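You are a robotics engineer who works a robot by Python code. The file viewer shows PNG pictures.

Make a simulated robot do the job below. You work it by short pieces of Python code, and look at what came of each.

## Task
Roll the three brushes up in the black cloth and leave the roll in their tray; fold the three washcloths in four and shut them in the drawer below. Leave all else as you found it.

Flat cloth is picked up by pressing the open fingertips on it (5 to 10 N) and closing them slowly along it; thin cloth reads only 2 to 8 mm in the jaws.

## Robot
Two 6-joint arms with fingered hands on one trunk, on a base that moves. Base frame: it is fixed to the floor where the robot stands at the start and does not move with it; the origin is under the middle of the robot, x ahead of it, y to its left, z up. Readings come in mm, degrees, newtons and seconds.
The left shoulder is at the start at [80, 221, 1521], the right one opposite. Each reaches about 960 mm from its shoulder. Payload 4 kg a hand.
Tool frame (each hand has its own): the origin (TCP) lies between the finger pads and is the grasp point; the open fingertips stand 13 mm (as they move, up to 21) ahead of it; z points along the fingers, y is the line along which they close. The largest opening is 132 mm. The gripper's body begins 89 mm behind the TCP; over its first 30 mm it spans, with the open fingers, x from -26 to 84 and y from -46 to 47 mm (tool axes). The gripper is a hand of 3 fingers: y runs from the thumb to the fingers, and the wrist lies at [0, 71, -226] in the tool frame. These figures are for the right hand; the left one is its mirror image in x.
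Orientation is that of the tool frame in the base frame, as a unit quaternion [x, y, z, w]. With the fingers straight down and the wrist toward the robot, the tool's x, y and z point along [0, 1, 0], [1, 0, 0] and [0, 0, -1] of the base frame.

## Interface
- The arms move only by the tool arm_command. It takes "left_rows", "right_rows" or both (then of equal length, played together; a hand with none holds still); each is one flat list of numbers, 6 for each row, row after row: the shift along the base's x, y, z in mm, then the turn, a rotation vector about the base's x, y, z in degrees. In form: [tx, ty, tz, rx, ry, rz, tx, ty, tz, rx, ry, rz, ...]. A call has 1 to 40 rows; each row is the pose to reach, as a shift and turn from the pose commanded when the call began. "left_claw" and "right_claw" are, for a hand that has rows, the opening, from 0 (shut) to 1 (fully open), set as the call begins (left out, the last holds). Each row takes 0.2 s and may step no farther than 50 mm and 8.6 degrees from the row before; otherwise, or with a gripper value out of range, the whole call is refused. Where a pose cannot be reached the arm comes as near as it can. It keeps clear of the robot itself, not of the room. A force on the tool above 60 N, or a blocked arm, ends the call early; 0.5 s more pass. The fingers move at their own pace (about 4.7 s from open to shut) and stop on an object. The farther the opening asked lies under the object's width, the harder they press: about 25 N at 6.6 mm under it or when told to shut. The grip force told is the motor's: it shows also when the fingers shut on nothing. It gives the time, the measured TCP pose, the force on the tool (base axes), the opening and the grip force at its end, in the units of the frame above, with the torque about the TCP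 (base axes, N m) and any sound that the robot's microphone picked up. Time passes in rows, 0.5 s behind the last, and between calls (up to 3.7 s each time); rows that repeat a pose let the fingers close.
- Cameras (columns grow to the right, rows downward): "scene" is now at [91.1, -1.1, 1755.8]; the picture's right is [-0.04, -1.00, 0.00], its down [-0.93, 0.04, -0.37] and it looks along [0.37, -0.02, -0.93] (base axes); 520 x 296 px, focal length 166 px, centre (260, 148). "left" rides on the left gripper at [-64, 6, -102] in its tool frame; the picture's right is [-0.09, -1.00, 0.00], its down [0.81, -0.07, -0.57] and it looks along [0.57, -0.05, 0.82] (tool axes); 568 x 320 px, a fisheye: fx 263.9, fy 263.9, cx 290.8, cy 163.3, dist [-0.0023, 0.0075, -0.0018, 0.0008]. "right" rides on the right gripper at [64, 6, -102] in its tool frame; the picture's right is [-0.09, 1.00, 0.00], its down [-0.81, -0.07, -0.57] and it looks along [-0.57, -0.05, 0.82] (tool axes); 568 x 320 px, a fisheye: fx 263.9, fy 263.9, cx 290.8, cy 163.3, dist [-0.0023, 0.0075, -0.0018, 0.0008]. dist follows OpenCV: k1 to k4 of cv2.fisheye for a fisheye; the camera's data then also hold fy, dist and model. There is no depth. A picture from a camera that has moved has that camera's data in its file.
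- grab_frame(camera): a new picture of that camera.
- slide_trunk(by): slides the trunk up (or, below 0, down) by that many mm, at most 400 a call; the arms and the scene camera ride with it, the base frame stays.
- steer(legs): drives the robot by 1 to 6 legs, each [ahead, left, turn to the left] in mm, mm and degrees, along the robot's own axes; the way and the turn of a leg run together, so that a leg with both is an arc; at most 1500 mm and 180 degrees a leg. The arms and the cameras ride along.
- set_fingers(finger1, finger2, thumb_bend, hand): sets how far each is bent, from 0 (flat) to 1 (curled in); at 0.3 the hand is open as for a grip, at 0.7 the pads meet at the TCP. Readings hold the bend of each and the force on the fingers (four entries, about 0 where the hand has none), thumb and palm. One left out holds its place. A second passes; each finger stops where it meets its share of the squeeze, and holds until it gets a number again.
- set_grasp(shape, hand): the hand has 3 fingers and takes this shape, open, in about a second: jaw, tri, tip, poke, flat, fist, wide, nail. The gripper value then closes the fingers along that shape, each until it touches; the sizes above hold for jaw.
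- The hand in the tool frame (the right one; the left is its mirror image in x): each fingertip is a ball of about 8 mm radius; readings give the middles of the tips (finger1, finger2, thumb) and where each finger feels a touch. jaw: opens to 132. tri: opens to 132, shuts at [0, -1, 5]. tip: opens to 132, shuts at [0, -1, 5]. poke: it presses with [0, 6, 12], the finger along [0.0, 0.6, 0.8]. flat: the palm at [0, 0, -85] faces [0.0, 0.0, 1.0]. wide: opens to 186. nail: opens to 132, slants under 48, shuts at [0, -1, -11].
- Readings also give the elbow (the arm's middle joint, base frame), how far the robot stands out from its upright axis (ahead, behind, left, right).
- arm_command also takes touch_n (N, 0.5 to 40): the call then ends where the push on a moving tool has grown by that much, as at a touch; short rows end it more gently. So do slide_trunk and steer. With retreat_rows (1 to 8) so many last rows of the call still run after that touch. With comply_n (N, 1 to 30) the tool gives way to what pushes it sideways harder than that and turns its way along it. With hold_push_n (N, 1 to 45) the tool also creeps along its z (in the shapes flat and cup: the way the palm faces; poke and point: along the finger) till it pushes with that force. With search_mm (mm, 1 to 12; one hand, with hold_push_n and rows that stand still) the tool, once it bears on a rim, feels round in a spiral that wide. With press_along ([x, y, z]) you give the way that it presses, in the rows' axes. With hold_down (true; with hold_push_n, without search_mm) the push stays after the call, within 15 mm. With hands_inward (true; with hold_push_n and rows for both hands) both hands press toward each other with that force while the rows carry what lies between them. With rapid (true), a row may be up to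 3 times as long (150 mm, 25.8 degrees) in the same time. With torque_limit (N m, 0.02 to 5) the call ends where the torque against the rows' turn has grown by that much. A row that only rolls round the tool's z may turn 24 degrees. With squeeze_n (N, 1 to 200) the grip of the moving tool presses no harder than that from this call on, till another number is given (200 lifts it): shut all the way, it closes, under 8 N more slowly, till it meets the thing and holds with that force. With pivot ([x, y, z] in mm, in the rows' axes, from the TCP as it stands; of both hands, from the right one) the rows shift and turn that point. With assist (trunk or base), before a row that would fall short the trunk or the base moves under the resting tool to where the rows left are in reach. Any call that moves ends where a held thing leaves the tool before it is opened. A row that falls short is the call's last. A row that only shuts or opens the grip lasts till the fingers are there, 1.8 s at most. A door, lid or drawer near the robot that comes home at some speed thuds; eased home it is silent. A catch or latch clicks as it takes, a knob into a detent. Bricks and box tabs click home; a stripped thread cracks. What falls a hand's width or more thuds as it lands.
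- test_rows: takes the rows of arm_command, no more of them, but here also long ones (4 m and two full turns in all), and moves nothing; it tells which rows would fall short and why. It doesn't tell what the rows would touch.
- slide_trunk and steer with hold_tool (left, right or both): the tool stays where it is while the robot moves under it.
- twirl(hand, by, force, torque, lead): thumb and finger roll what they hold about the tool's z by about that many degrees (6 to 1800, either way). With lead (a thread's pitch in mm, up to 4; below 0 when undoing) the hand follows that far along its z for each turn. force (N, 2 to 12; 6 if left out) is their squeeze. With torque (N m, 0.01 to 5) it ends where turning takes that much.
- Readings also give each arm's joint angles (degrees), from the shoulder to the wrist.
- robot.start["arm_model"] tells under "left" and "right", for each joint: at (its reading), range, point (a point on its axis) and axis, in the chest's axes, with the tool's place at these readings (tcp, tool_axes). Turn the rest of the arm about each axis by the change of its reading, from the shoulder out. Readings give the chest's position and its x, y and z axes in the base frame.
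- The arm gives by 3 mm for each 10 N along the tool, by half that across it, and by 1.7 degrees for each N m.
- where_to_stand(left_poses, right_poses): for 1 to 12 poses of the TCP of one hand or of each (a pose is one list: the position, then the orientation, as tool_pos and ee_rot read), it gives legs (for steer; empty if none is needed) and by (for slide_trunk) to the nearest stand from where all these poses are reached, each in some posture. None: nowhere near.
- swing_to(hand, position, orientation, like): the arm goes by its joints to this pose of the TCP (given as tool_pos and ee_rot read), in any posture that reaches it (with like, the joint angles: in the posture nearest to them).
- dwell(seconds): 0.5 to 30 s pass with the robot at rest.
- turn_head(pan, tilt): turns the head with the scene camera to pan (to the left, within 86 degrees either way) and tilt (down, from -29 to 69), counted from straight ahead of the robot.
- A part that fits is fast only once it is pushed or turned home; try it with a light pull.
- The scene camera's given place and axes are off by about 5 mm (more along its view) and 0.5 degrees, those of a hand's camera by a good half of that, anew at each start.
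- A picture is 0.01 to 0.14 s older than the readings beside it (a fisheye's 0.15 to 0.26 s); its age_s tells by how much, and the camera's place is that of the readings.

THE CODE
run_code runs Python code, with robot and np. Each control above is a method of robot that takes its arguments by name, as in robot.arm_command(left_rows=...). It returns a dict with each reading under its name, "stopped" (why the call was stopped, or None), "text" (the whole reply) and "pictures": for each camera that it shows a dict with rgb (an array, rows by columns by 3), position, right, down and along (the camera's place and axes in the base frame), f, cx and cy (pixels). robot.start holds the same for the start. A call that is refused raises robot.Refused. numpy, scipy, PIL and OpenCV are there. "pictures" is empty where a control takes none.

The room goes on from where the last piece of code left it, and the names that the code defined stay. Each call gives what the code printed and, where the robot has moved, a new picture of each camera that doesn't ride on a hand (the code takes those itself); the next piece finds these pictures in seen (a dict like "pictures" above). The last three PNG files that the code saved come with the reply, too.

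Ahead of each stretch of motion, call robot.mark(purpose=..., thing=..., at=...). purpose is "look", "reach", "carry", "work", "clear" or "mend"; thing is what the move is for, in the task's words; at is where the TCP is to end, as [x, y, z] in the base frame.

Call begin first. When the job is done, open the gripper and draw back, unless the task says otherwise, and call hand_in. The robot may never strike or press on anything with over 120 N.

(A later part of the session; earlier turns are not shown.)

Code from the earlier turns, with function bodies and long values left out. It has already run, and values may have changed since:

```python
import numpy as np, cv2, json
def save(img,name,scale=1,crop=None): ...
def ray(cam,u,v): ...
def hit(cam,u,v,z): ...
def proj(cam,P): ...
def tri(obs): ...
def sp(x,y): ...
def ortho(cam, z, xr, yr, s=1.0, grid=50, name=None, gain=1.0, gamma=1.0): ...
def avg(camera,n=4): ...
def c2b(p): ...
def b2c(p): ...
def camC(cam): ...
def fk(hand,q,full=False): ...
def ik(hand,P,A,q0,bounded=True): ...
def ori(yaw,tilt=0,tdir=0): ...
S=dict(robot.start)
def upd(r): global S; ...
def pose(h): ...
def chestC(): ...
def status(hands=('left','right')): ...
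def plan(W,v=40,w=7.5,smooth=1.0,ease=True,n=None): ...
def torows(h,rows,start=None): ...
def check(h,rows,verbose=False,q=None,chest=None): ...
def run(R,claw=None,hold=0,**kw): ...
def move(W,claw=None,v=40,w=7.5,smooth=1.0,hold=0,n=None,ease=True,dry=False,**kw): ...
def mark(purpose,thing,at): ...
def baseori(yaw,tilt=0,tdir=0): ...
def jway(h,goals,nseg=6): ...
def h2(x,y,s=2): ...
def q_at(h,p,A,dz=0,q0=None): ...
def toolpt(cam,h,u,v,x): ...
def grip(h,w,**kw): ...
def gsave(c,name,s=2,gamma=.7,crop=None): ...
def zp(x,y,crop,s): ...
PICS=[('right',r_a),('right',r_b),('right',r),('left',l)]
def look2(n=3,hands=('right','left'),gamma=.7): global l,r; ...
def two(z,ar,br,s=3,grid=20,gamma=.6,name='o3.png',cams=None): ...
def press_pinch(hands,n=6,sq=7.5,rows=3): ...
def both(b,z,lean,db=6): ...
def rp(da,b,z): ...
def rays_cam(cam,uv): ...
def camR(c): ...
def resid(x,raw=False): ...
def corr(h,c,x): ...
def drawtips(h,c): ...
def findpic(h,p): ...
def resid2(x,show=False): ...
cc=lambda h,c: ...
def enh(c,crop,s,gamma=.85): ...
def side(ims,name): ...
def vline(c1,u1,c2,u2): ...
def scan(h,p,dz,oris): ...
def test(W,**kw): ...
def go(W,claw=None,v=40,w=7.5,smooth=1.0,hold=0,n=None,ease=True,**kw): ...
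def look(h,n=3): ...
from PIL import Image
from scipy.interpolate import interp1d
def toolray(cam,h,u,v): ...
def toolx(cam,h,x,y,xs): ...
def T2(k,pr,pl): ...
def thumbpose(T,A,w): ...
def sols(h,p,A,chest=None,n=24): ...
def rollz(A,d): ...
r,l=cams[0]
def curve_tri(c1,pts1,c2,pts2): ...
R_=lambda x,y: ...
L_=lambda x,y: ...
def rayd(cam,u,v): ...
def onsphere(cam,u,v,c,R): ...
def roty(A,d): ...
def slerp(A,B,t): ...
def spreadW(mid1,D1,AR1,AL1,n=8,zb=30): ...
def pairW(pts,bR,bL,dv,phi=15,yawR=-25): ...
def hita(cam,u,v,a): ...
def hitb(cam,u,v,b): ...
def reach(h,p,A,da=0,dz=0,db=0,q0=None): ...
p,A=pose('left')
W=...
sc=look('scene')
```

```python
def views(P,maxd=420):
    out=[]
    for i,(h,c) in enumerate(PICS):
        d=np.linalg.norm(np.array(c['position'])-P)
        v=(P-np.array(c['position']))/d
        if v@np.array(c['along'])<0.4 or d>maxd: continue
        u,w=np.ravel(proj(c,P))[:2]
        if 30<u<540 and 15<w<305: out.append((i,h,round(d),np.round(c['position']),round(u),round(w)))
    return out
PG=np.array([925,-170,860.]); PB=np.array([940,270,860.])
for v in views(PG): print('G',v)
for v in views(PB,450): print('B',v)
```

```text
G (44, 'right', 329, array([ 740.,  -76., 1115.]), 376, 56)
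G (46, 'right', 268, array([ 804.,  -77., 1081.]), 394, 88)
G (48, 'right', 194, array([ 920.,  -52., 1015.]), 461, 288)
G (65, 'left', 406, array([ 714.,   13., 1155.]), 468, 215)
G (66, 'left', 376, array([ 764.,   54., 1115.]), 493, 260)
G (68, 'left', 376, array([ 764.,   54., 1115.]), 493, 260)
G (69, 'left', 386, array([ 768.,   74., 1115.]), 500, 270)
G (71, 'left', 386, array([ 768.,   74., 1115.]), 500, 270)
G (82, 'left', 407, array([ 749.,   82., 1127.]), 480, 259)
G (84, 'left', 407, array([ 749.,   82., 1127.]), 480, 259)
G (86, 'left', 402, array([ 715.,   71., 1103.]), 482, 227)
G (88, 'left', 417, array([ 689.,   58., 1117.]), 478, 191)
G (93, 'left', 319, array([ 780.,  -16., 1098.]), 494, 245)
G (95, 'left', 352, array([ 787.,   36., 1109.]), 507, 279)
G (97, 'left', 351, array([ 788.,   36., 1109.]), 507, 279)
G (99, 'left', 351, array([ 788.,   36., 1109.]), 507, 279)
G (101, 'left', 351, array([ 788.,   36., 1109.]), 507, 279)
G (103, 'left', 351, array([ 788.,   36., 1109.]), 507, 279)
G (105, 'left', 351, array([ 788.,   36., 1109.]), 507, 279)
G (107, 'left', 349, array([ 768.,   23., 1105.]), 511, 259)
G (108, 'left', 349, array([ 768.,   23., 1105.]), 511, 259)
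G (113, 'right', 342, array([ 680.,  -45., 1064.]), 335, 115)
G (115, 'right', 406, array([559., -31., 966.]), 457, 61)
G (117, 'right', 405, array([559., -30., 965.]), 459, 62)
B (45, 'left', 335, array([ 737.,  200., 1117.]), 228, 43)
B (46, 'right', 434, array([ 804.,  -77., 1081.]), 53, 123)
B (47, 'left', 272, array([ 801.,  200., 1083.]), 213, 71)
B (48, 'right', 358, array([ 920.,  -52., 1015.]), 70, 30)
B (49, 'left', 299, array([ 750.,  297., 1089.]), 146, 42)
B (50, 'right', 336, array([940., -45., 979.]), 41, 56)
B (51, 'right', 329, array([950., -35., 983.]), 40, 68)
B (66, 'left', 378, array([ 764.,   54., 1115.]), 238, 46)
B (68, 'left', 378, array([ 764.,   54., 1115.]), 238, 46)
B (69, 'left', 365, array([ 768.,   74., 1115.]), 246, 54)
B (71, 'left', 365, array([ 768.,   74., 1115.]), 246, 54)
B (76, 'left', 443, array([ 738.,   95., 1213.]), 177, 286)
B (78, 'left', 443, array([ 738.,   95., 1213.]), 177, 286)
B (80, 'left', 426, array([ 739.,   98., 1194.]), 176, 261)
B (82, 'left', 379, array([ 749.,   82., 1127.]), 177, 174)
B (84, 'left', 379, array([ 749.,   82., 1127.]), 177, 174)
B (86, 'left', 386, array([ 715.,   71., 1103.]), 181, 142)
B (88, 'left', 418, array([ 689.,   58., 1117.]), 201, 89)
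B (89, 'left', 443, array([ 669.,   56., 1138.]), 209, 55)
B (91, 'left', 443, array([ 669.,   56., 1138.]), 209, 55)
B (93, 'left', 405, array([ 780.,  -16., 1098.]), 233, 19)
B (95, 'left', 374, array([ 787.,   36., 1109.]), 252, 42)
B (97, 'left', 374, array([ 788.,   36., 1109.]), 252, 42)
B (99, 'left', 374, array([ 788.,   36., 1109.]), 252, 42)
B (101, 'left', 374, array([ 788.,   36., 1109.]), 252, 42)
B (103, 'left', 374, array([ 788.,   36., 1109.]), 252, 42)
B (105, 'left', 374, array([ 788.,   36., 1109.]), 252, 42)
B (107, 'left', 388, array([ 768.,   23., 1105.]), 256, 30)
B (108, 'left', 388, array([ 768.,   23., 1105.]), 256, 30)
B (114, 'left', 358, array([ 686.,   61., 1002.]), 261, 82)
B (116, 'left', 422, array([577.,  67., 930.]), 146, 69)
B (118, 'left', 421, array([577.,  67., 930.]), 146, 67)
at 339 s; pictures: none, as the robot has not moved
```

```python
import cv2
def virt(c,P,half=125,N=700,gamma=0.6):
    o=np.array(c['position']); z=(P-o); d=np.linalg.norm(z); z=z/d
    x=np.cross(z,[0,0,1.]); x/=np.linalg.norm(x); y=np.cross(z,x)
    g=(np.arange(N)-N/2+.5)/(N/2)*half
    X,Y=np.meshgrid(g,g); Q=P+X[...,None]*x+Y[...,None]*y
    uv=np.array(proj(c,Q.reshape(-1,3))).reshape(N,N,2) if np.array(proj(c,Q.reshape(-1,3)[:5])).shape==(5,2) else np.array(proj(c,Q.reshape(-1,3))).T.reshape(N,N,2)
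    im=cv2.remap(np.asarray(c['rgb']).astype(np.float32),uv[...,0].astype(np.float32),uv[...,1].astype(np.float32),cv2.INTER_CUBIC)
    im=np.clip(im/255,0,1)**gamma; m=im[N//4:3*N//4,N//4:3*N//4]; hi=np.percentile(m,99.5); lo=np.percentile(m,0.5)*0.8
    return (np.clip((im-lo)/(hi*1.05-lo),0,1)*255).astype(np.uint8),uv
VG={i:virt(PICS[i][1],PG) for i in (46,113,95,115)}
Image.fromarray(np.vstack([np.hstack([VG[46][0],VG[113][0]]),np.hstack([VG[95][0],VG[115][0]])])).save('z.png')
```

```text
at 339 s; pictures: z.png
```

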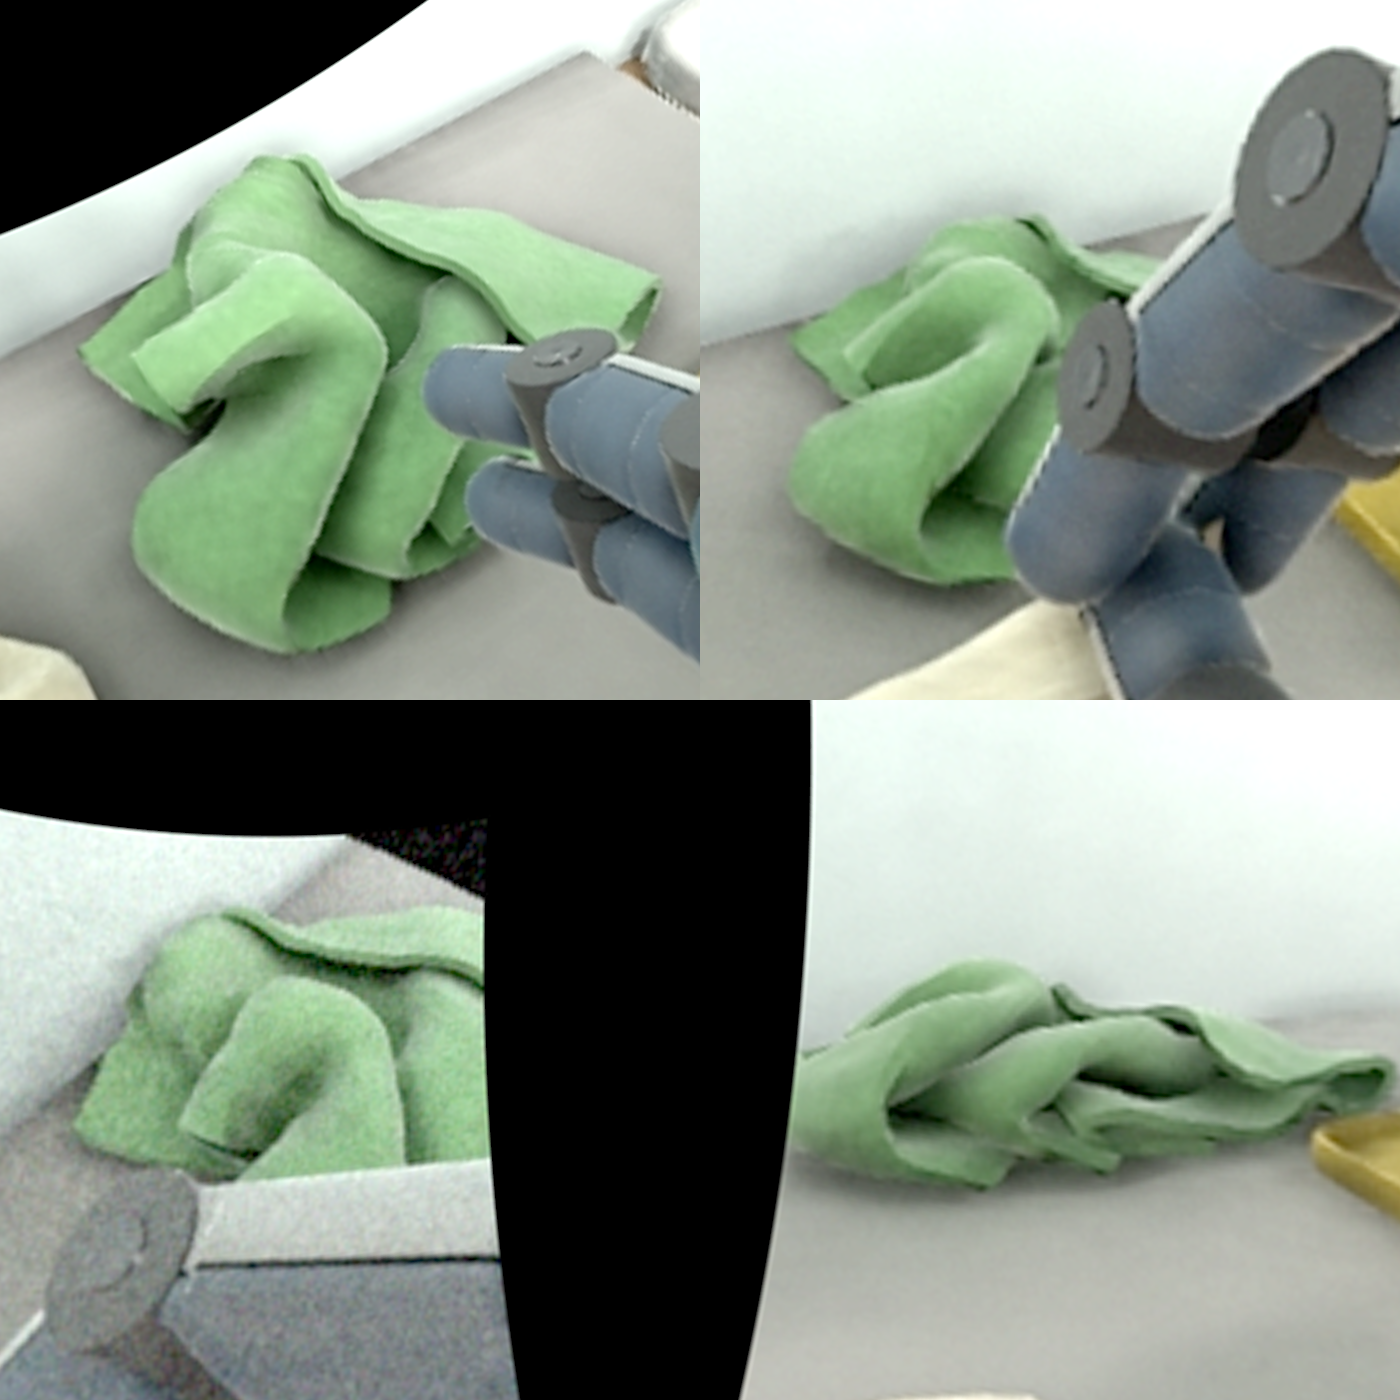

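```python
cand=[i for i,(h,c) in enumerate(PICS) if h=='right' and abs(c['position'][2]-1346)<3]
print(cand[:5])
def avgpics(idx):
    c=dict(PICS[idx[0]][1]); c['rgb']=np.mean([np.asarray(PICS[i][1]['rgb'],float) for i in idx],0); return c
VG[73]=virt(avgpics([i for i in cand if i>=73 and i<92 and i!=79]),PG); VG[44]=virt(PICS[44][1],PG); VG[48]=virt(PICS[48][1],PG); VG[89]=virt(avgpics([89,91]),PG)
Image.fromarray(np.vstack([np.hstack([VG[73][0],VG[44][0]]),np.hstack([VG[48][0],VG[89][0]])])).save('z.png')
```

```text
[58, 60, 62, 64, 67]
at 339 s; pictures: z.png
```

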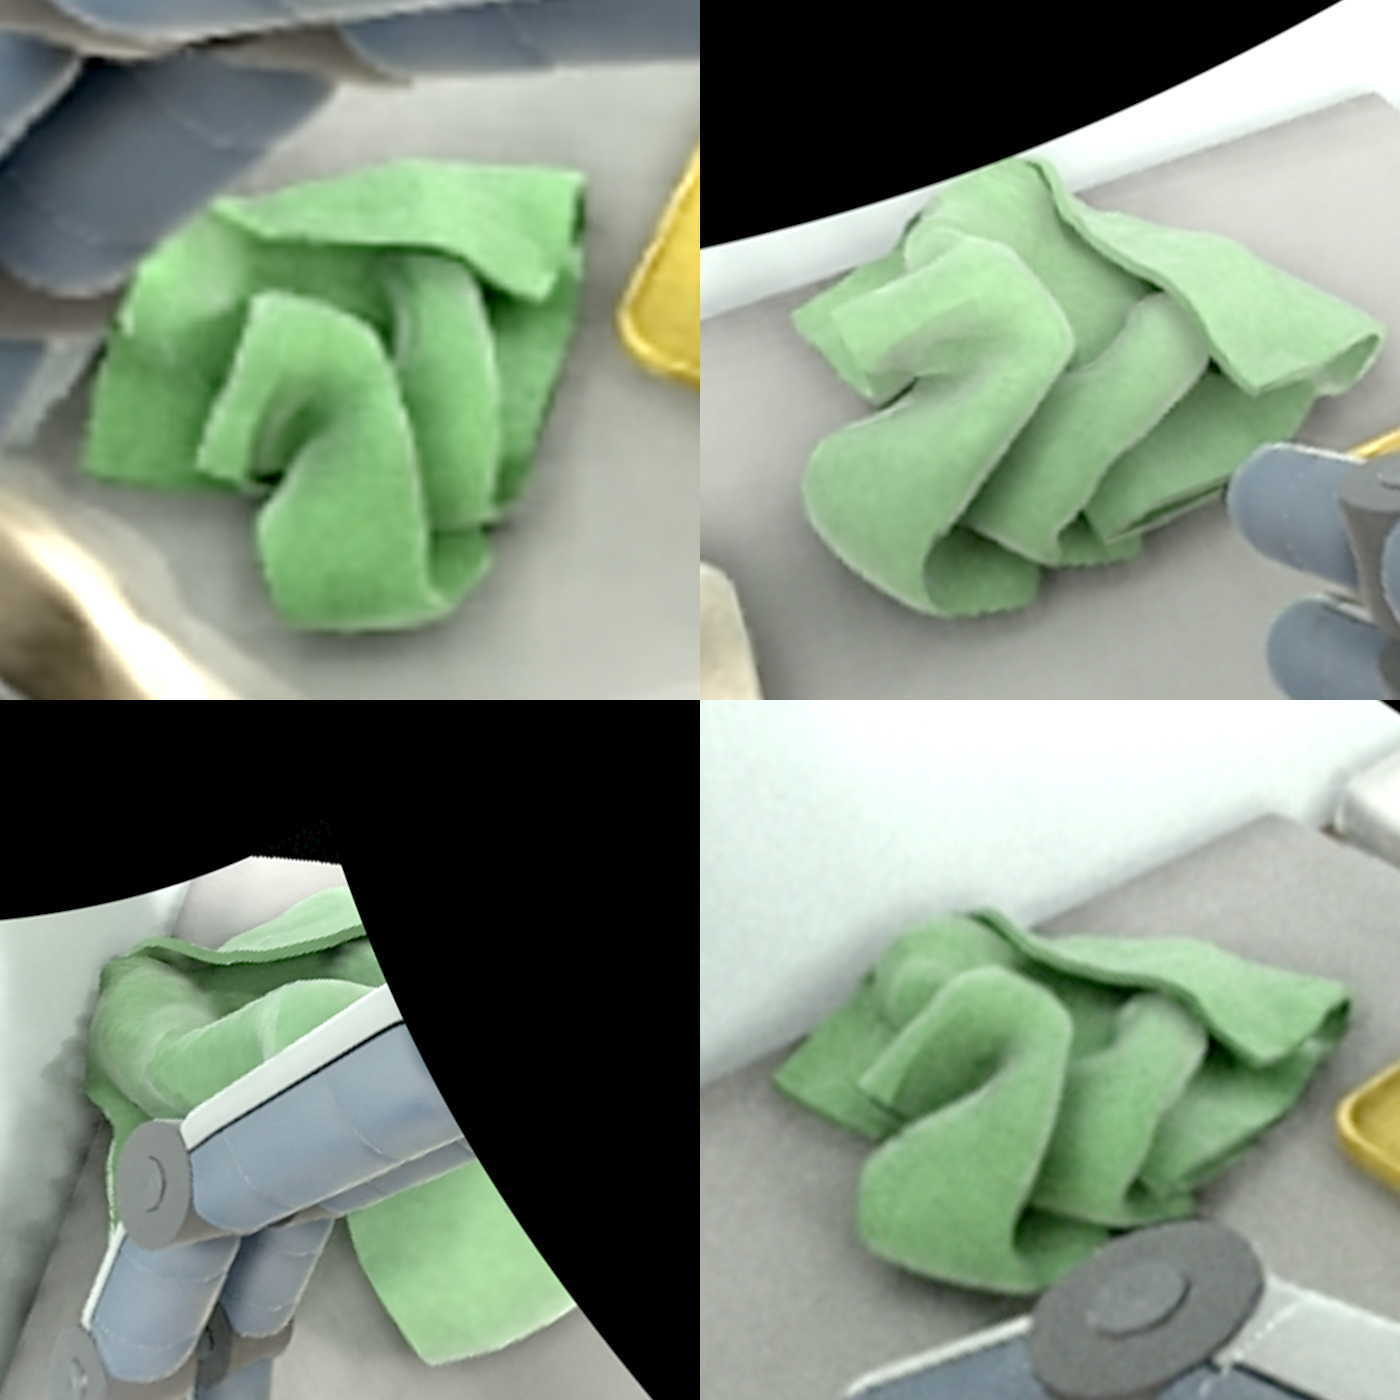

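```python
def V(i,x,y,ox=0,oy=0): 
    u,v=VG[i][1][int(y-oy),int(x-ox)]; return (PICS[i if i not in (73,) else 73][1],u,v)
print(PICS[73][0],PICS[73][1]['position'])
F={'G2':[V(44,1255,395,700),V(73,540,300),V(89,1260,1063,700,700)],
   'G1':[V(44,793,315,700),V(73,87,470),V(46,78,350),V(113,790,340,700),V(89,773,1078,700,700)],
   'crest':[V(44,833,310,700),V(73,198,465),V(46,130,358),V(113,842,348,700)],
   'rfold':[V(44,1380,322,700),V(73,583,172),V(46,660,280)],
   'c849':[V(44,1035,597,700),V(115,985,1188,700,700),V(46,385,620)],
   'c2':[V(44,1142,553,700),V(115,1115,1168,700,700),V(73,500,520)],
   'wallcrest':[V(44,1040,163,700),V(73,215,205),V(46,300,157)]}
for k,o in F.items(): print(k,tri(o))
print('G2 in 115',[ (np.round(np.ravel(proj(PICS[115][1],np.array(P,float))))) for P in [(873,-220,867)]], VG[115][1][1080-700,1240-700])
```

```text
left [ 660.5   33.6 1200. ]
G2 (array([ 692.9,    6.2, 1142.6]), [60.0, 23.8, 39.2])
G1 (array([ 791.2,  -32.6, 1034. ]), [51.7, 92.5, 61.0, 46.9, 31.6])
crest (array([ 721.4,  -36.9, 1109.7]), [42.2, 80.5, 59.0, 62.4])
rfold (array([ 710.1,   16.9, 1189.3]), [31.5, 44.0, 57.2])
c849 (array([ 848.9, -124.2,  843.3]), [3.0, 2.8, 1.7])
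c2 (array([754.6, -59. , 939.4]), [83.1, 70.0, 106.1])
wallcrest (array([ 608.9,   25.4, 1263.9]), [35.0, 15.7, 19.6])
G2 in 115 [array([460., 110.])] [453.9 108.5]
at 339 s; pictures: none, as the robot has not moved
```

```python
topc=avgpics([i for i in cand if i>=73 and i<92 and i!=79])
def V(i,x,y,ox=0,oy=0): 
    u,v=VG[i][1][int(y-oy),int(x-ox)]; return (topc if i==73 else PICS[i][1],u,v)
F={'G2':[V(44,1255,395,700),V(73,540,300),V(89,1260,1063,700,700)],
   'G2b':[V(44,1255,395,700),V(73,540,300),V(115,1245,1085,700,700)],
   'G1':[V(44,793,315,700),V(73,87,470),V(46,78,350),V(113,790,340,700),V(89,773,1078,700,700)],
   'crest':[V(44,833,310,700),V(73,198,465),V(46,130,358),V(113,842,348,700)],
   'rfold':[V(44,1380,322,700),V(73,583,172),V(46,660,280)],
   'c849':[V(44,1035,597,700),V(115,985,1188,700,700),V(46,385,620)],
   'c2':[V(44,1142,553,700),V(115,1115,1168,700,700),V(73,500,520)],
   'wallcrest':[V(44,1040,163,700),V(73,215,205),V(46,300,157)]}
for k,o in F.items(): print(k,tri(o))
ortho(topc,860,(820,1030),(-310,-50),4,grid=20,name='o.png',gamma=0.6)
```

```text
G2 (array([ 873. , -222.5,  858.6]), [2.8, 1.9, 1.4])
G2b (array([ 874.4, -222.4,  856.8]), [3.1, 2.0, 2.2])
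G1 (array([990.4, -92.9, 848.9]), [2.0, 1.9, 1.9, 1.7, 1.2])
crest (array([ 953.2, -102.8,  873.8]), [8.9, 6.7, 4.8, 7.5])
rfold (array([ 877.7, -277.8,  866.1]), [0.8, 1.1, 1.2])
c849 (array([ 848.9, -124.2,  843.3]), [3.0, 2.8, 1.7])
c2 (array([ 851.2, -157.6,  838.5]), [8.2, 6.7, 14.5])
wallcrest (array([ 990.2, -195.9,  885.5]), [3.0, 5.3, 3.0])
code3:9: RuntimeWarning: invalid value encountered in power
  if gain!=1 or gamma!=1: im=np.clip(255*gain*(im/255.)**gamma,0,255).astype(np.uint8)
code3:9: RuntimeWarning: invalid value encountered in cast
  if gain!=1 or gamma!=1: im=np.clip(255*gain*(im/255.)**gamma,0,255).astype(np.uint8)
at 339 s; pictures: o.png
```

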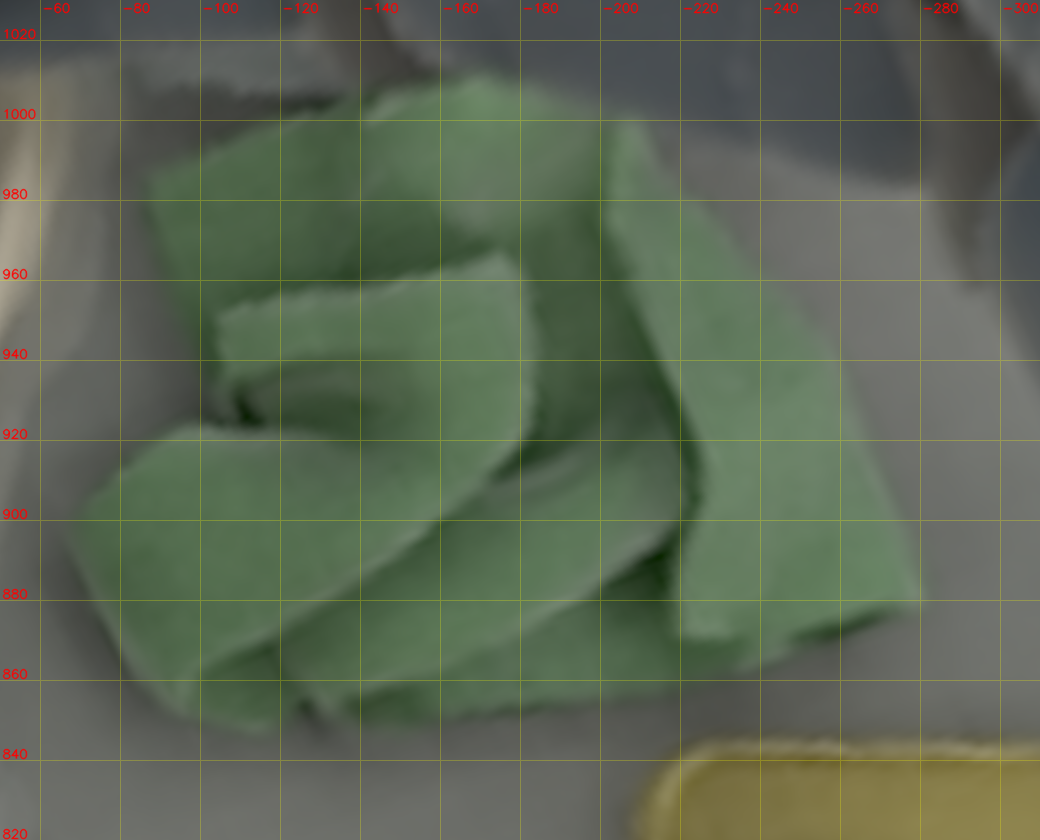

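```python
cp,cA=chestC(); print(cp)
for da,dz in [(135,0),(160,0),(160,-60),(200,0)]:
    for yaw,tilt,td in [(-55,25,-45),(-55,30,-20),(-50,35,-30),(-55,35,-55)]:
        A=ori(yaw,tilt,td)
        print(da,dz,(yaw,tilt,td),reach('right',(897,-243,870),A,da,dz,q0=[0,30,0,60,30,-80,60]),reach('right',(870,-225,960),A,da,dz,q0=[0,30,0,60,30,-80,60])[1])
```

```text
[   0.4  -20.6 1447.7]
135 0 (-55, 25, -45) (array([ -1.,  56.,   0.,  12.,  16., -72.,  49.]), 11.8) 0.0
135 0 (-55, 30, -20) (array([  2.,  43.,   0.,  36.,  22., -77.,  43.]), 0.0) 0.0
135 0 (-50, 35, -30) (array([ -1.,  42.,   0.,  38.,  13., -76.,  45.]), 0.0) 0.0
135 0 (-55, 35, -55) (array([ -5.,  55.,   0.,  12.,   5., -68.,  57.]), 10.3) 0.0
160 0 (-55, 25, -45) (array([ -1.,  49.,   0.,  27.,  15., -81.,  52.]), 0.0) 0.0
160 0 (-55, 30, -20) (array([  2.,  36.,   0.,  49.,  22., -82.,  45.]), 0.0) 0.0
160 0 (-50, 35, -30) (array([ -1.,  35.,   0.,  50.,  13., -81.,  46.]), 0.0) 0.0
160 0 (-55, 35, -55) (array([ -5.,  47.,   0.,  29.,   4., -78.,  59.]), 0.0) 0.0
160 -60 (-55, 25, -45) (array([ -1.,  43.,   0.,  47.,  15., -95.,  55.]), 0.0) 0.0
160 -60 (-55, 30, -20) (array([  2.,  34.,   0.,  61.,  22., -93.,  49.]), 0.0) 0.0
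160 -60 (-50, 35, -30) (array([ -1.,  33.,   0.,  63.,  12., -92.,  48.]), 0.0) 0.0
160 -60 (-55, 35, -55) (array([ -5.,  42.,   0.,  48.,   4., -92.,  60.]), 0.0) 0.0
200 0 (-55, 25, -45) (array([ -1.,  36.,   0.,  51.,  15., -92.,  54.]), 0.0) 0.0
200 0 (-55, 30, -20) (array([  2.,  27.,   0.,  63.,  22., -88.,  47.]), 0.0) 0.0
200 0 (-50, 35, -30) (array([ -2.,  26.,   0.,  64.,  12., -87.,  47.]), 0.0) 0.0
200 0 (-55, 35, -55) (array([ -6.,  34.,   0.,  51.,   4., -88.,  60.]), 0.0) 0.0
at 339 s; pictures: none, as the robot has not moved
```

```python
status()
AG=ori(-53,32,-30)
W={'right':[(np.array([580,-370,975.]),ori(-75,30,-10)),(np.array([675,-210,965.]),AG)],
   'left':[(np.array([470,-30,960.]),ori(80,25,-40)),(np.array([590,70,985.]),ori(60,48,-35))]}
print(test(W,v=40)[1])
mark('reach','green washcloth',[840,-210,965])
go(W,v=40,claw={'right':44,'left':40})
upd(robot.steer(legs=[[165,0,0]]))
status(); print(S['stopped']); look2(n=3)
```

```text
left p [ 399.3 -140.6  898.8] y [0.01, 0.99, -0.12] z [0.07, -0.12, -0.99] F [ 0.8  1.1 -0.7] w 34.8 gf 0.1 ff [0.1, 0.0, 0.1, 0.0, 0.0, 0.0] q [-38.8, 1.5, 0.0, 101.5, 34.9, -70.6, 124.7]
right p [ 505.  -469.6  950.5] y [-0.0, -1.0, -0.0] z [0.47, -0.0, -0.88] F [-0.1  0.3 -1.2] w 45.5 gf 0.1 ff [0.0, 0.1, 0.1, 0.0, 0.0, 0.1] q [43.3, 9.5, 0.0, 98.0, 50.4, -111.7, 54.4]
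t 339.0 stopped None chest [   0.4  -20.6 1447.7]
['every row is in reach']
NOTE: ["left joints allow a turn about the tool's z of: [230.0, -100.0]", "right joints allow a turn about the tool's z of: [110.0, -30.0]"]
left p [761.9  71.7 983.7] y [0.52, 0.85, -0.07] z [0.6, -0.43, -0.67] F [ 2.5  1.8 -1.2] w 40.0 gf 0.1 ff [0.0, 0.0, 0.0, 0.1, 0.0, 0.0] q [3.5, 4.8, 0.0, 101.0, 61.8, -93.2, 49.2]
right p [ 846.6 -209.2  962.7] y [0.49, -0.73, 0.48] z [0.46, -0.26, -0.85] F [-0.2  0.2 -1.8] w 45.5 gf 0.1 ff [0.0, 0.0, 0.0, 0.0, 0.1, 0.0] q [-4.0, 23.9, 0.0, 84.6, 15.8, -104.2, 56.9]
t 343.7 stopped None chest [ 177.3  -18.4 1447.7]
None
at 344 s; pictures: scene, r.png, l.png
```

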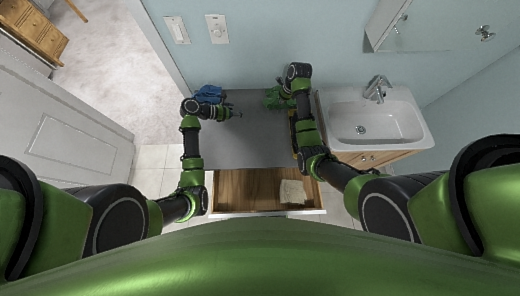

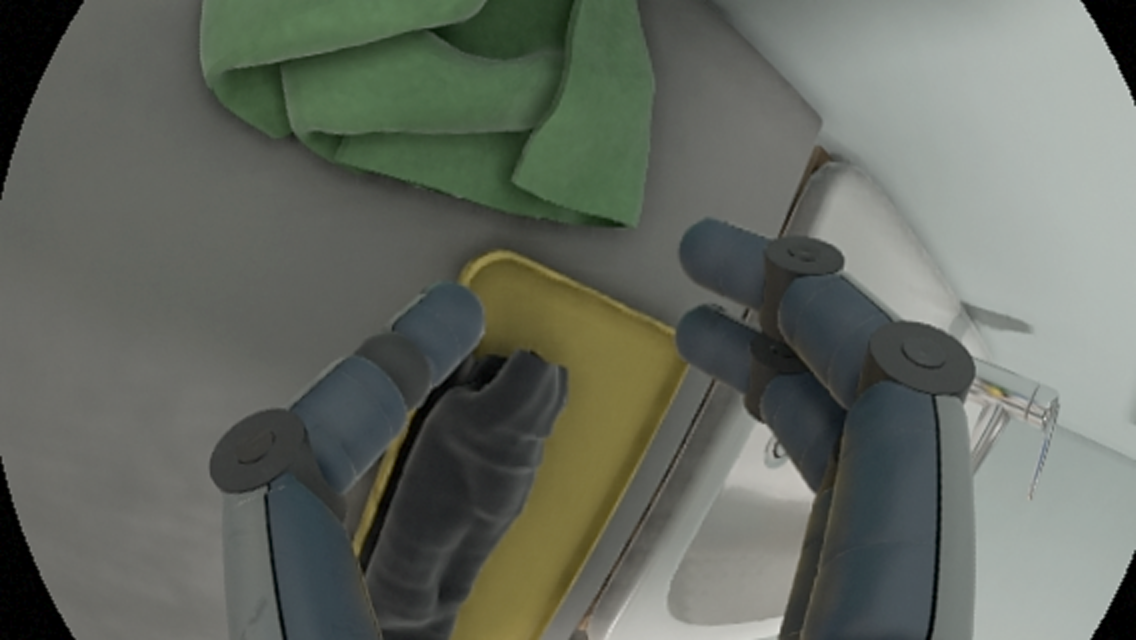

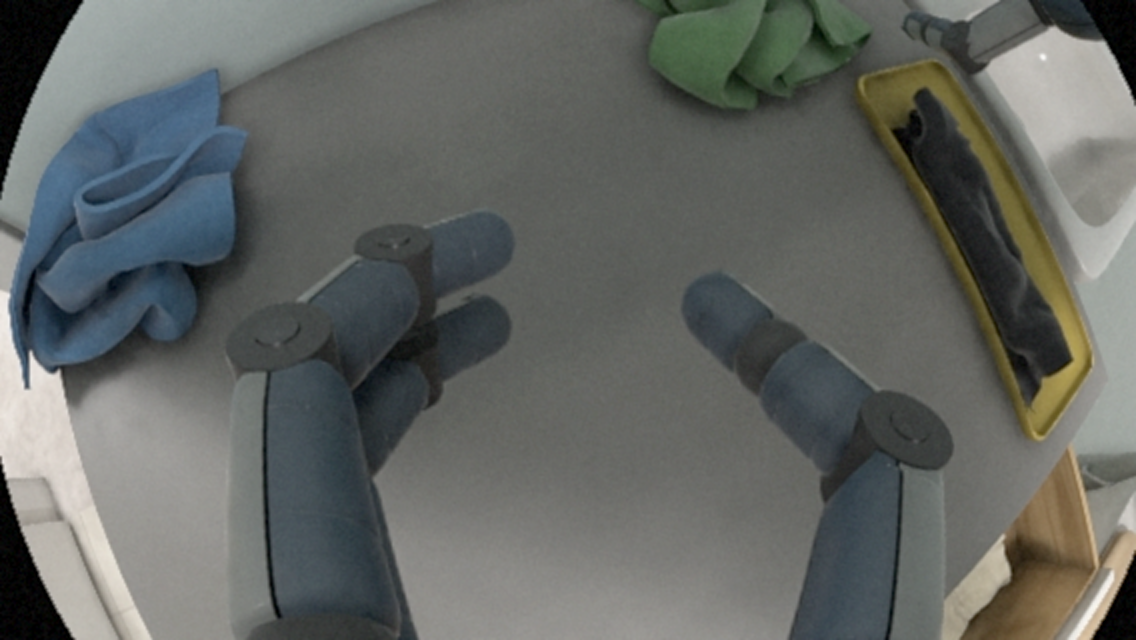

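```python
print(r['position'],l['position'])
side([enh(r,(200,10,340,130),6,0.6),enh(l,(370,0,450,70),8,0.6)],'z.png')
print(tri([(r,*h2(512,180)),V(44,1255,395,700),V(89,1260,1063,700,700),V(115,1245,1085,700,700)]))
e44=[V(44,x,y,700)[1:] for x,y in [(1255,395),(1215,352),(1190,305),(1150,275),(1090,240),(1060,200)]]
curve_tri(r,[h2(*q) for q in [(522,158),(532,132),(553,105),(564,70),(570,30)]],PICS[44][1],e44)
print('front edge')
e115=[V(115,x,y,700,700)[1:] for x,y in [(1245,1085),(1290,1083),(1340,1070),(1385,1060)]]
curve_tri(r,[h2(*q) for q in [(545,198),(580,211),(620,222)]],PICS[115][1],e115)
```

```text
[ 853.7 -146.3 1064.6] [ 744.   102.8 1100.3]
(array([ 877.5, -223.3,  854.8]), [5.7, 3.0, 4.2, 0.9])
[ 885. -207.  888.] [0.0, 0.0]
[ 892. -201.  902.] [0.0, 0.0]
[ 908. -209.  886.] [0.0, 0.0]
[ 924. -208.  882.] [0.0, 0.0]
[ 941. -203.  879.] [0.1, 0.1]
front edge
[ 881. -237.  853.] [0.0, 0.0]
[ 883. -255.  853.] [0.1, 0.1]
[ 887. -276.  853.] [0.0, 0.0]
at 344 s; pictures: z.png
```

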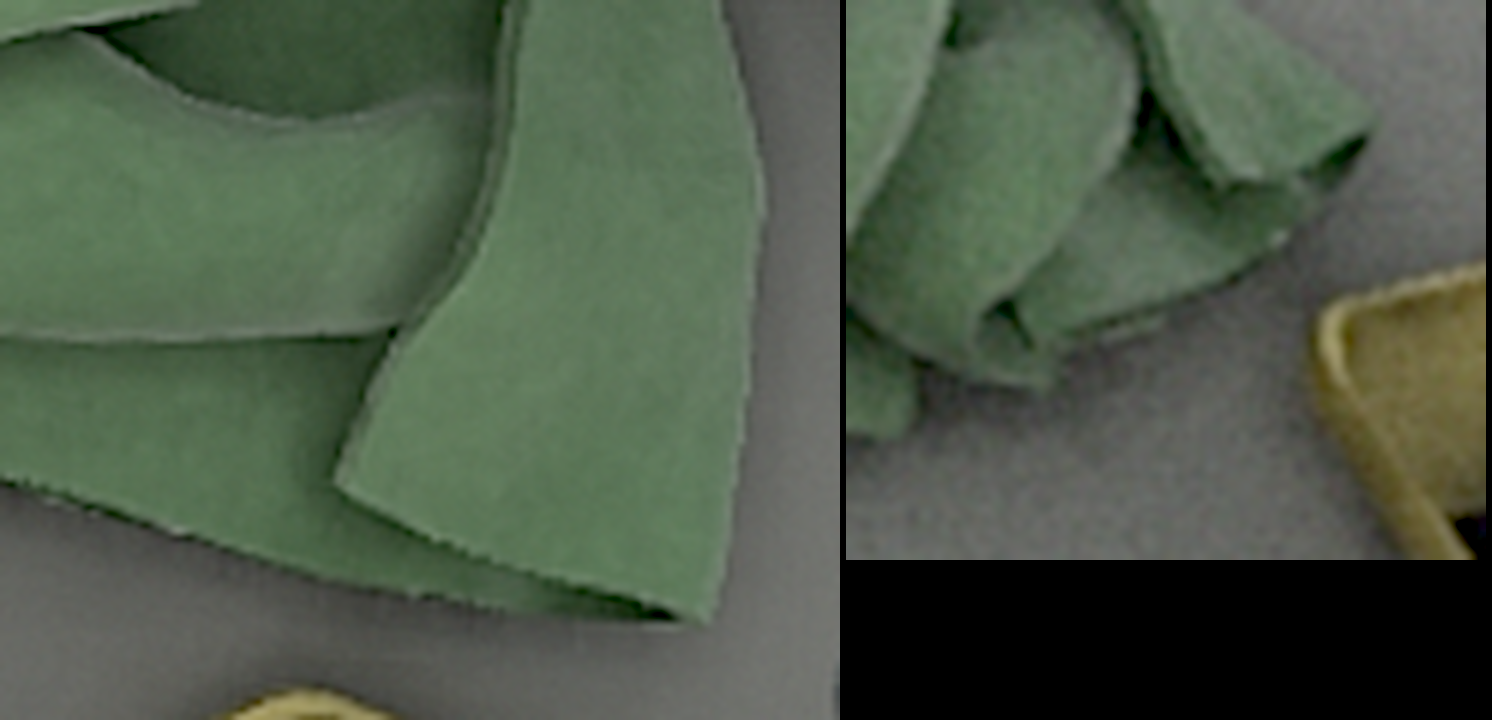

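```python
R_=lambda x,y: zp(x,y,(200,10),6); L_=lambda x,y: zp(x-846,y,(370,0),8)
print('G2',tri([(r,*R_(337,487)),(l,*L_(1222,190))]))
print('rfold',tri([(r,*R_(710,620)),(l,*L_(1372,135))]))
print('pleat',tri([(r,*h2(335,160)),(l,*L_(1040,348))]))
curve_tri(r,[R_(365,410),R_(400,335),R_(470,255),R_(497,150)],l,[L_(1222,190),L_(1180,135),L_(1155,75),L_(1140,30),L_(1120,0)])
print('bottom edge'); curve_tri(r,[R_(100,512),R_(300,572),R_(450,600)],l,[L_(1040,348),L_(1150,305),L_(1240,262),L_(1320,200)])
print('tray',tri([(r,*h2(490,252)),(l,*h2(858,78))]))
print(hit(r,*h2(822,122),840.5))
```

```text
G2 (array([ 877.9, -218.5,  858. ]), [1.8, 1.8])
rfold (array([ 888.8, -289.9,  847.8]), [1.7, 1.7])
pleat (array([ 856.5, -149.5,  858. ]), [1.6, 1.6])
[ 890. -215.  862.] [0.1, 0.1]
[ 900. -213.  869.] [0.0, 0.0]
[ 914. -216.  871.] [0.0, 0.0]
[ 921. -213.  873.] [7.1, 7.1]
bottom edge
[ 863. -192.  844.] [0.0, 0.0]
[ 868. -224.  841.] [0.0, 0.0]
[ 875. -251.  835.] [0.0, 0.0]
tray (array([ 848.5, -223.6,  855. ]), [1.0, 1.0])
[1020.8 -393.6  840.5]
at 344 s; pictures: none, as the robot has not moved
```

```python
W={'right':[(thumbpose((862,-186,890),AG,44),AG),(thumbpose((875,-196,859),AG,44),AG),(thumbpose((885,-208,855),AG,44),AG)]}
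mark('reach','green washcloth',list(W['right'][-1][0]))
go(W,v=18)
status(['right']); print(S['right_fingertips'])
look2(n=2)
p,A=pose('right'); print(p+A@np.array(S['right_fingertips'][2]))
side([enh(r,(170,70,370,220),5,0.6),enh(l,(370,0,450,70),8,0.6)],'z.png')
```

```text
NOTE: ["right joints allow a turn about the tool's z of: [100.0, -230.0]"]
right p [ 895.5 -229.5  874.3] y [0.48, -0.73, 0.49] z [0.46, -0.26, -0.85] F [-0.9  0.2 -1.2] w 45.5 gf 0.0 ff [0.1, 0.1, 0.0, 0.0, 0.1, 0.1] q [-1.6, 32.8, 0.0, 55.0, 15.5, -84.9, 49.1]
t 345.8 stopped None chest [ 171.4  -18.7 1447.7]
[[12.4, 30.9, 5.5], [-11.4, 29.7, 4.9], [-0.1, -31.2, 3.9]]
[ 882.  -207.9  855.8]
at 346 s; pictures: scene, r.png, l.png, z.png
```

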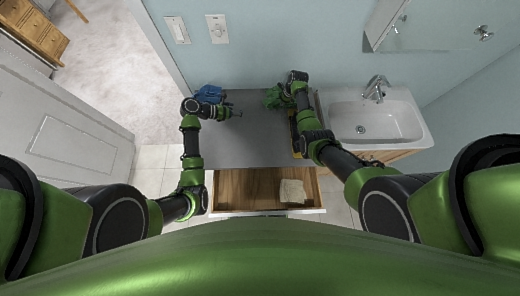

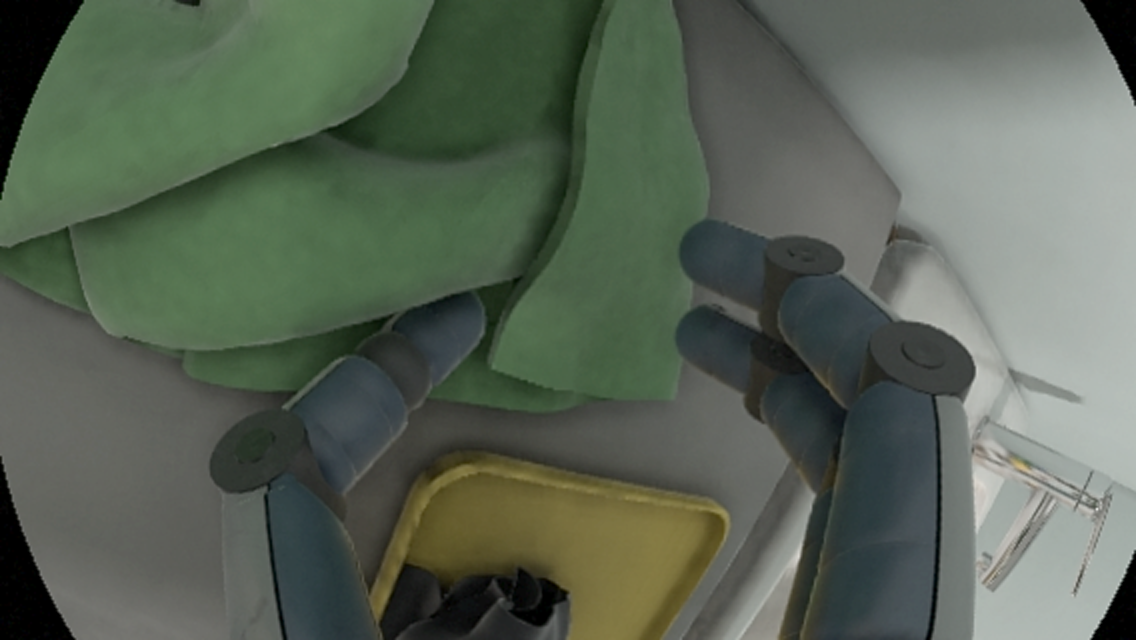

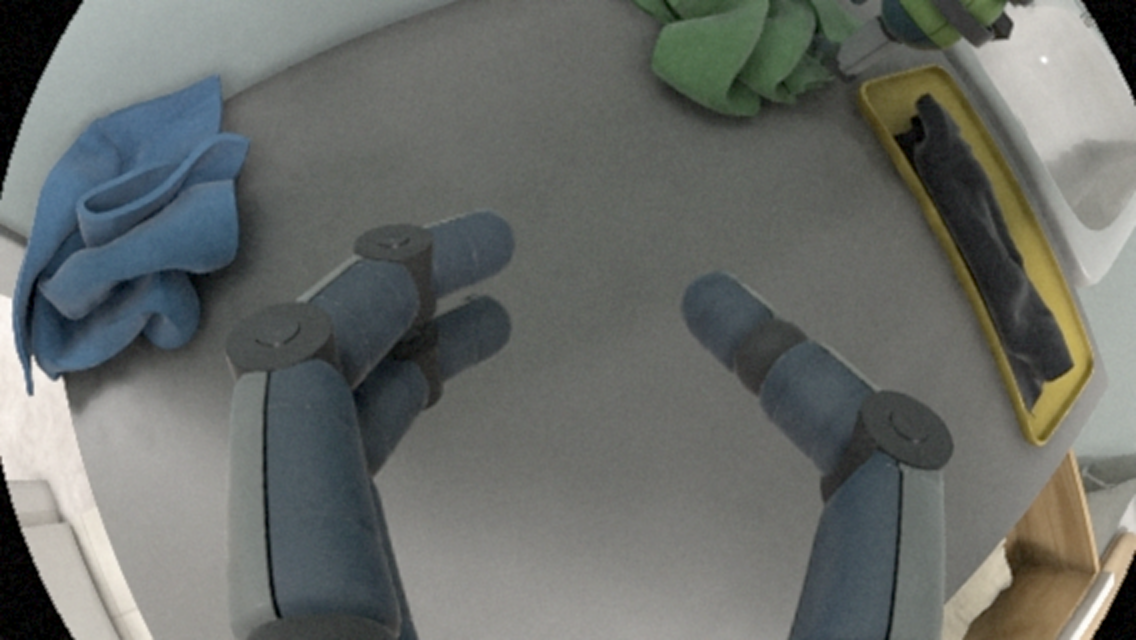

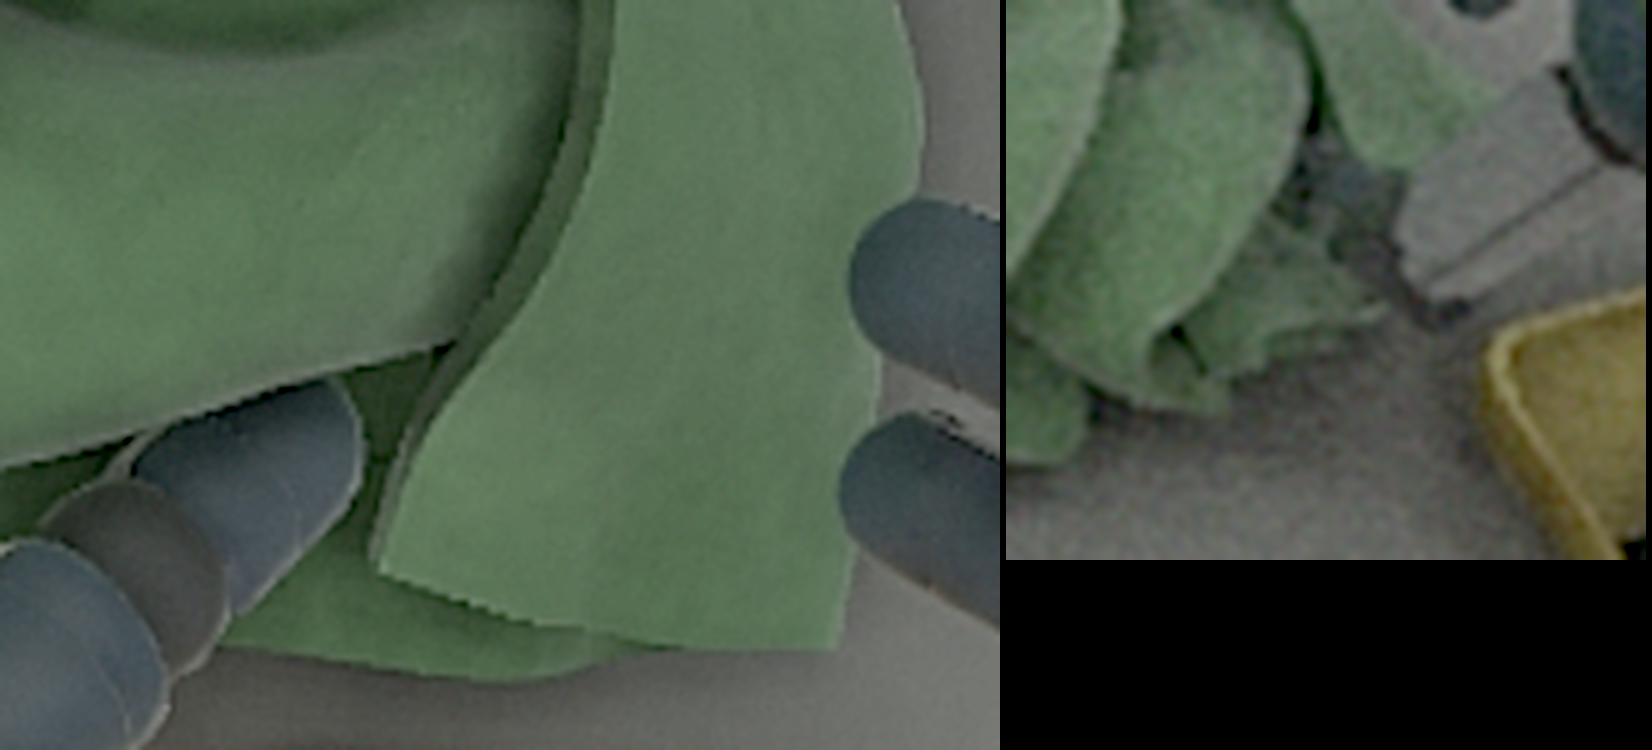

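```python
r0=[c for h,c in PICS if h=='right'][-2]
print(tri([(r0,*R_(337,487)),(r,*zp(373,570,(170,70),5))]))
print('fold',tri([(r0,*R_(710,620)),(r,*zp(835,648,(170,70),5))]))
for q in [(373,570),(400,450),(450,360),(520,260)]:
    print(q,[np.round(hit(r,*zp(*q,(170,70),5),z)) for z in (858,865,872)])
print('L',tri([(r,*zp(373,570,(170,70),5)),(l,*zp(1375-1006,165,(370,0),8))]))
```

```text
(array([ 877.6, -212.5,  876.1]), [1.0, 1.0])
fold (array([ 885. , -270.7,  873.7]), [1.4, 1.4])
(373, 570) [array([ 873., -222.,  858.]), array([ 875., -219.,  865.]), array([ 877., -216.,  872.])]
(400, 450) [array([ 886., -220.,  858.]), array([ 887., -216.,  865.]), array([ 888., -213.,  872.])]
(450, 360) [array([ 896., -221.,  858.]), array([ 896., -217.,  865.]), array([ 897., -214.,  872.])]
(520, 260) [array([ 908., -223.,  858.]), array([ 907., -220.,  865.]), array([ 907., -216.,  872.])]
L (array([ 876.6, -217.2,  865.4]), [1.8, 1.8])
at 346 s; pictures: none, as the robot has not moved
```

```python
def scoop(h,A,Ts,w0,hold=2,sq=15,lag=1):
    # thumb-tip way points while the hand shuts at about 28 mm/s
    Ts=np.array(Ts,float); n=int(np.ceil(w0/5.6))+lag
    rows=[]
    for i in range(1,n+1):
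        t=i/n*(len(Ts)-1); T=interp1d(range(len(Ts)),Ts,axis=0)(min(t,len(Ts)-1))
        w=max(0,w0-5.6*i)
        rows.append((thumbpose(T,A,w),A))
    return rows
rows=scoop('right',AG,[(882,-208,856),(887,-221,857),(891,-233,862),(893,-237,875)],45.5)
for x in rows: print(np.round(x[0]))
mark('work','green washcloth',list(rows[-1][0]))
run({'right':rows},claw={'right':0},hold=2,squeeze_n=15)
status(['right']); print(S['right_fingertips'])
look2(n=2)
side([enh(r,(170,70,370,220),5,0.6),enh(l,(370,0,450,70),8,0.6)],'z.png')
```

```text
[ 895. -231.  873.]
[ 895. -233.  872.]
[ 895. -235.  871.]
[ 895. -237.  871.]
[ 895. -238.  871.]
[ 895. -240.  871.]
[ 895. -240.  872.]
[ 894. -240.  875.]
[ 894. -241.  878.]
[ 895. -242.  882.]
NOTE: ['left_mean force: [1.99, 1.78, -0.42]', 'right_mean force: [-0.1, 0.31, -1.74]', "right joints allow a turn about the tool's z of: [100.0, -230.0]"]
right p [ 895.3 -241.3  882.2] y [0.47, -0.73, 0.49] z [0.46, -0.27, -0.84] F [ 0.2  0.3 -1.7] w 0.0 gf 15.6 ff [0.1, 0.0, 0.1, 0.0, 0.1, 0.0] q [-0.5, 32.2, 0.0, 57.3, 15.5, -86.3, 48.9]
t 348.6 stopped None chest [ 171.2  -18.6 1447.7]
[[11.7, 2.6, 5.4], [-12.5, 3.4, 6.0], [-0.3, -8.4, 3.9]]
at 349 s; pictures: scene, r.png, l.png, z.png
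```

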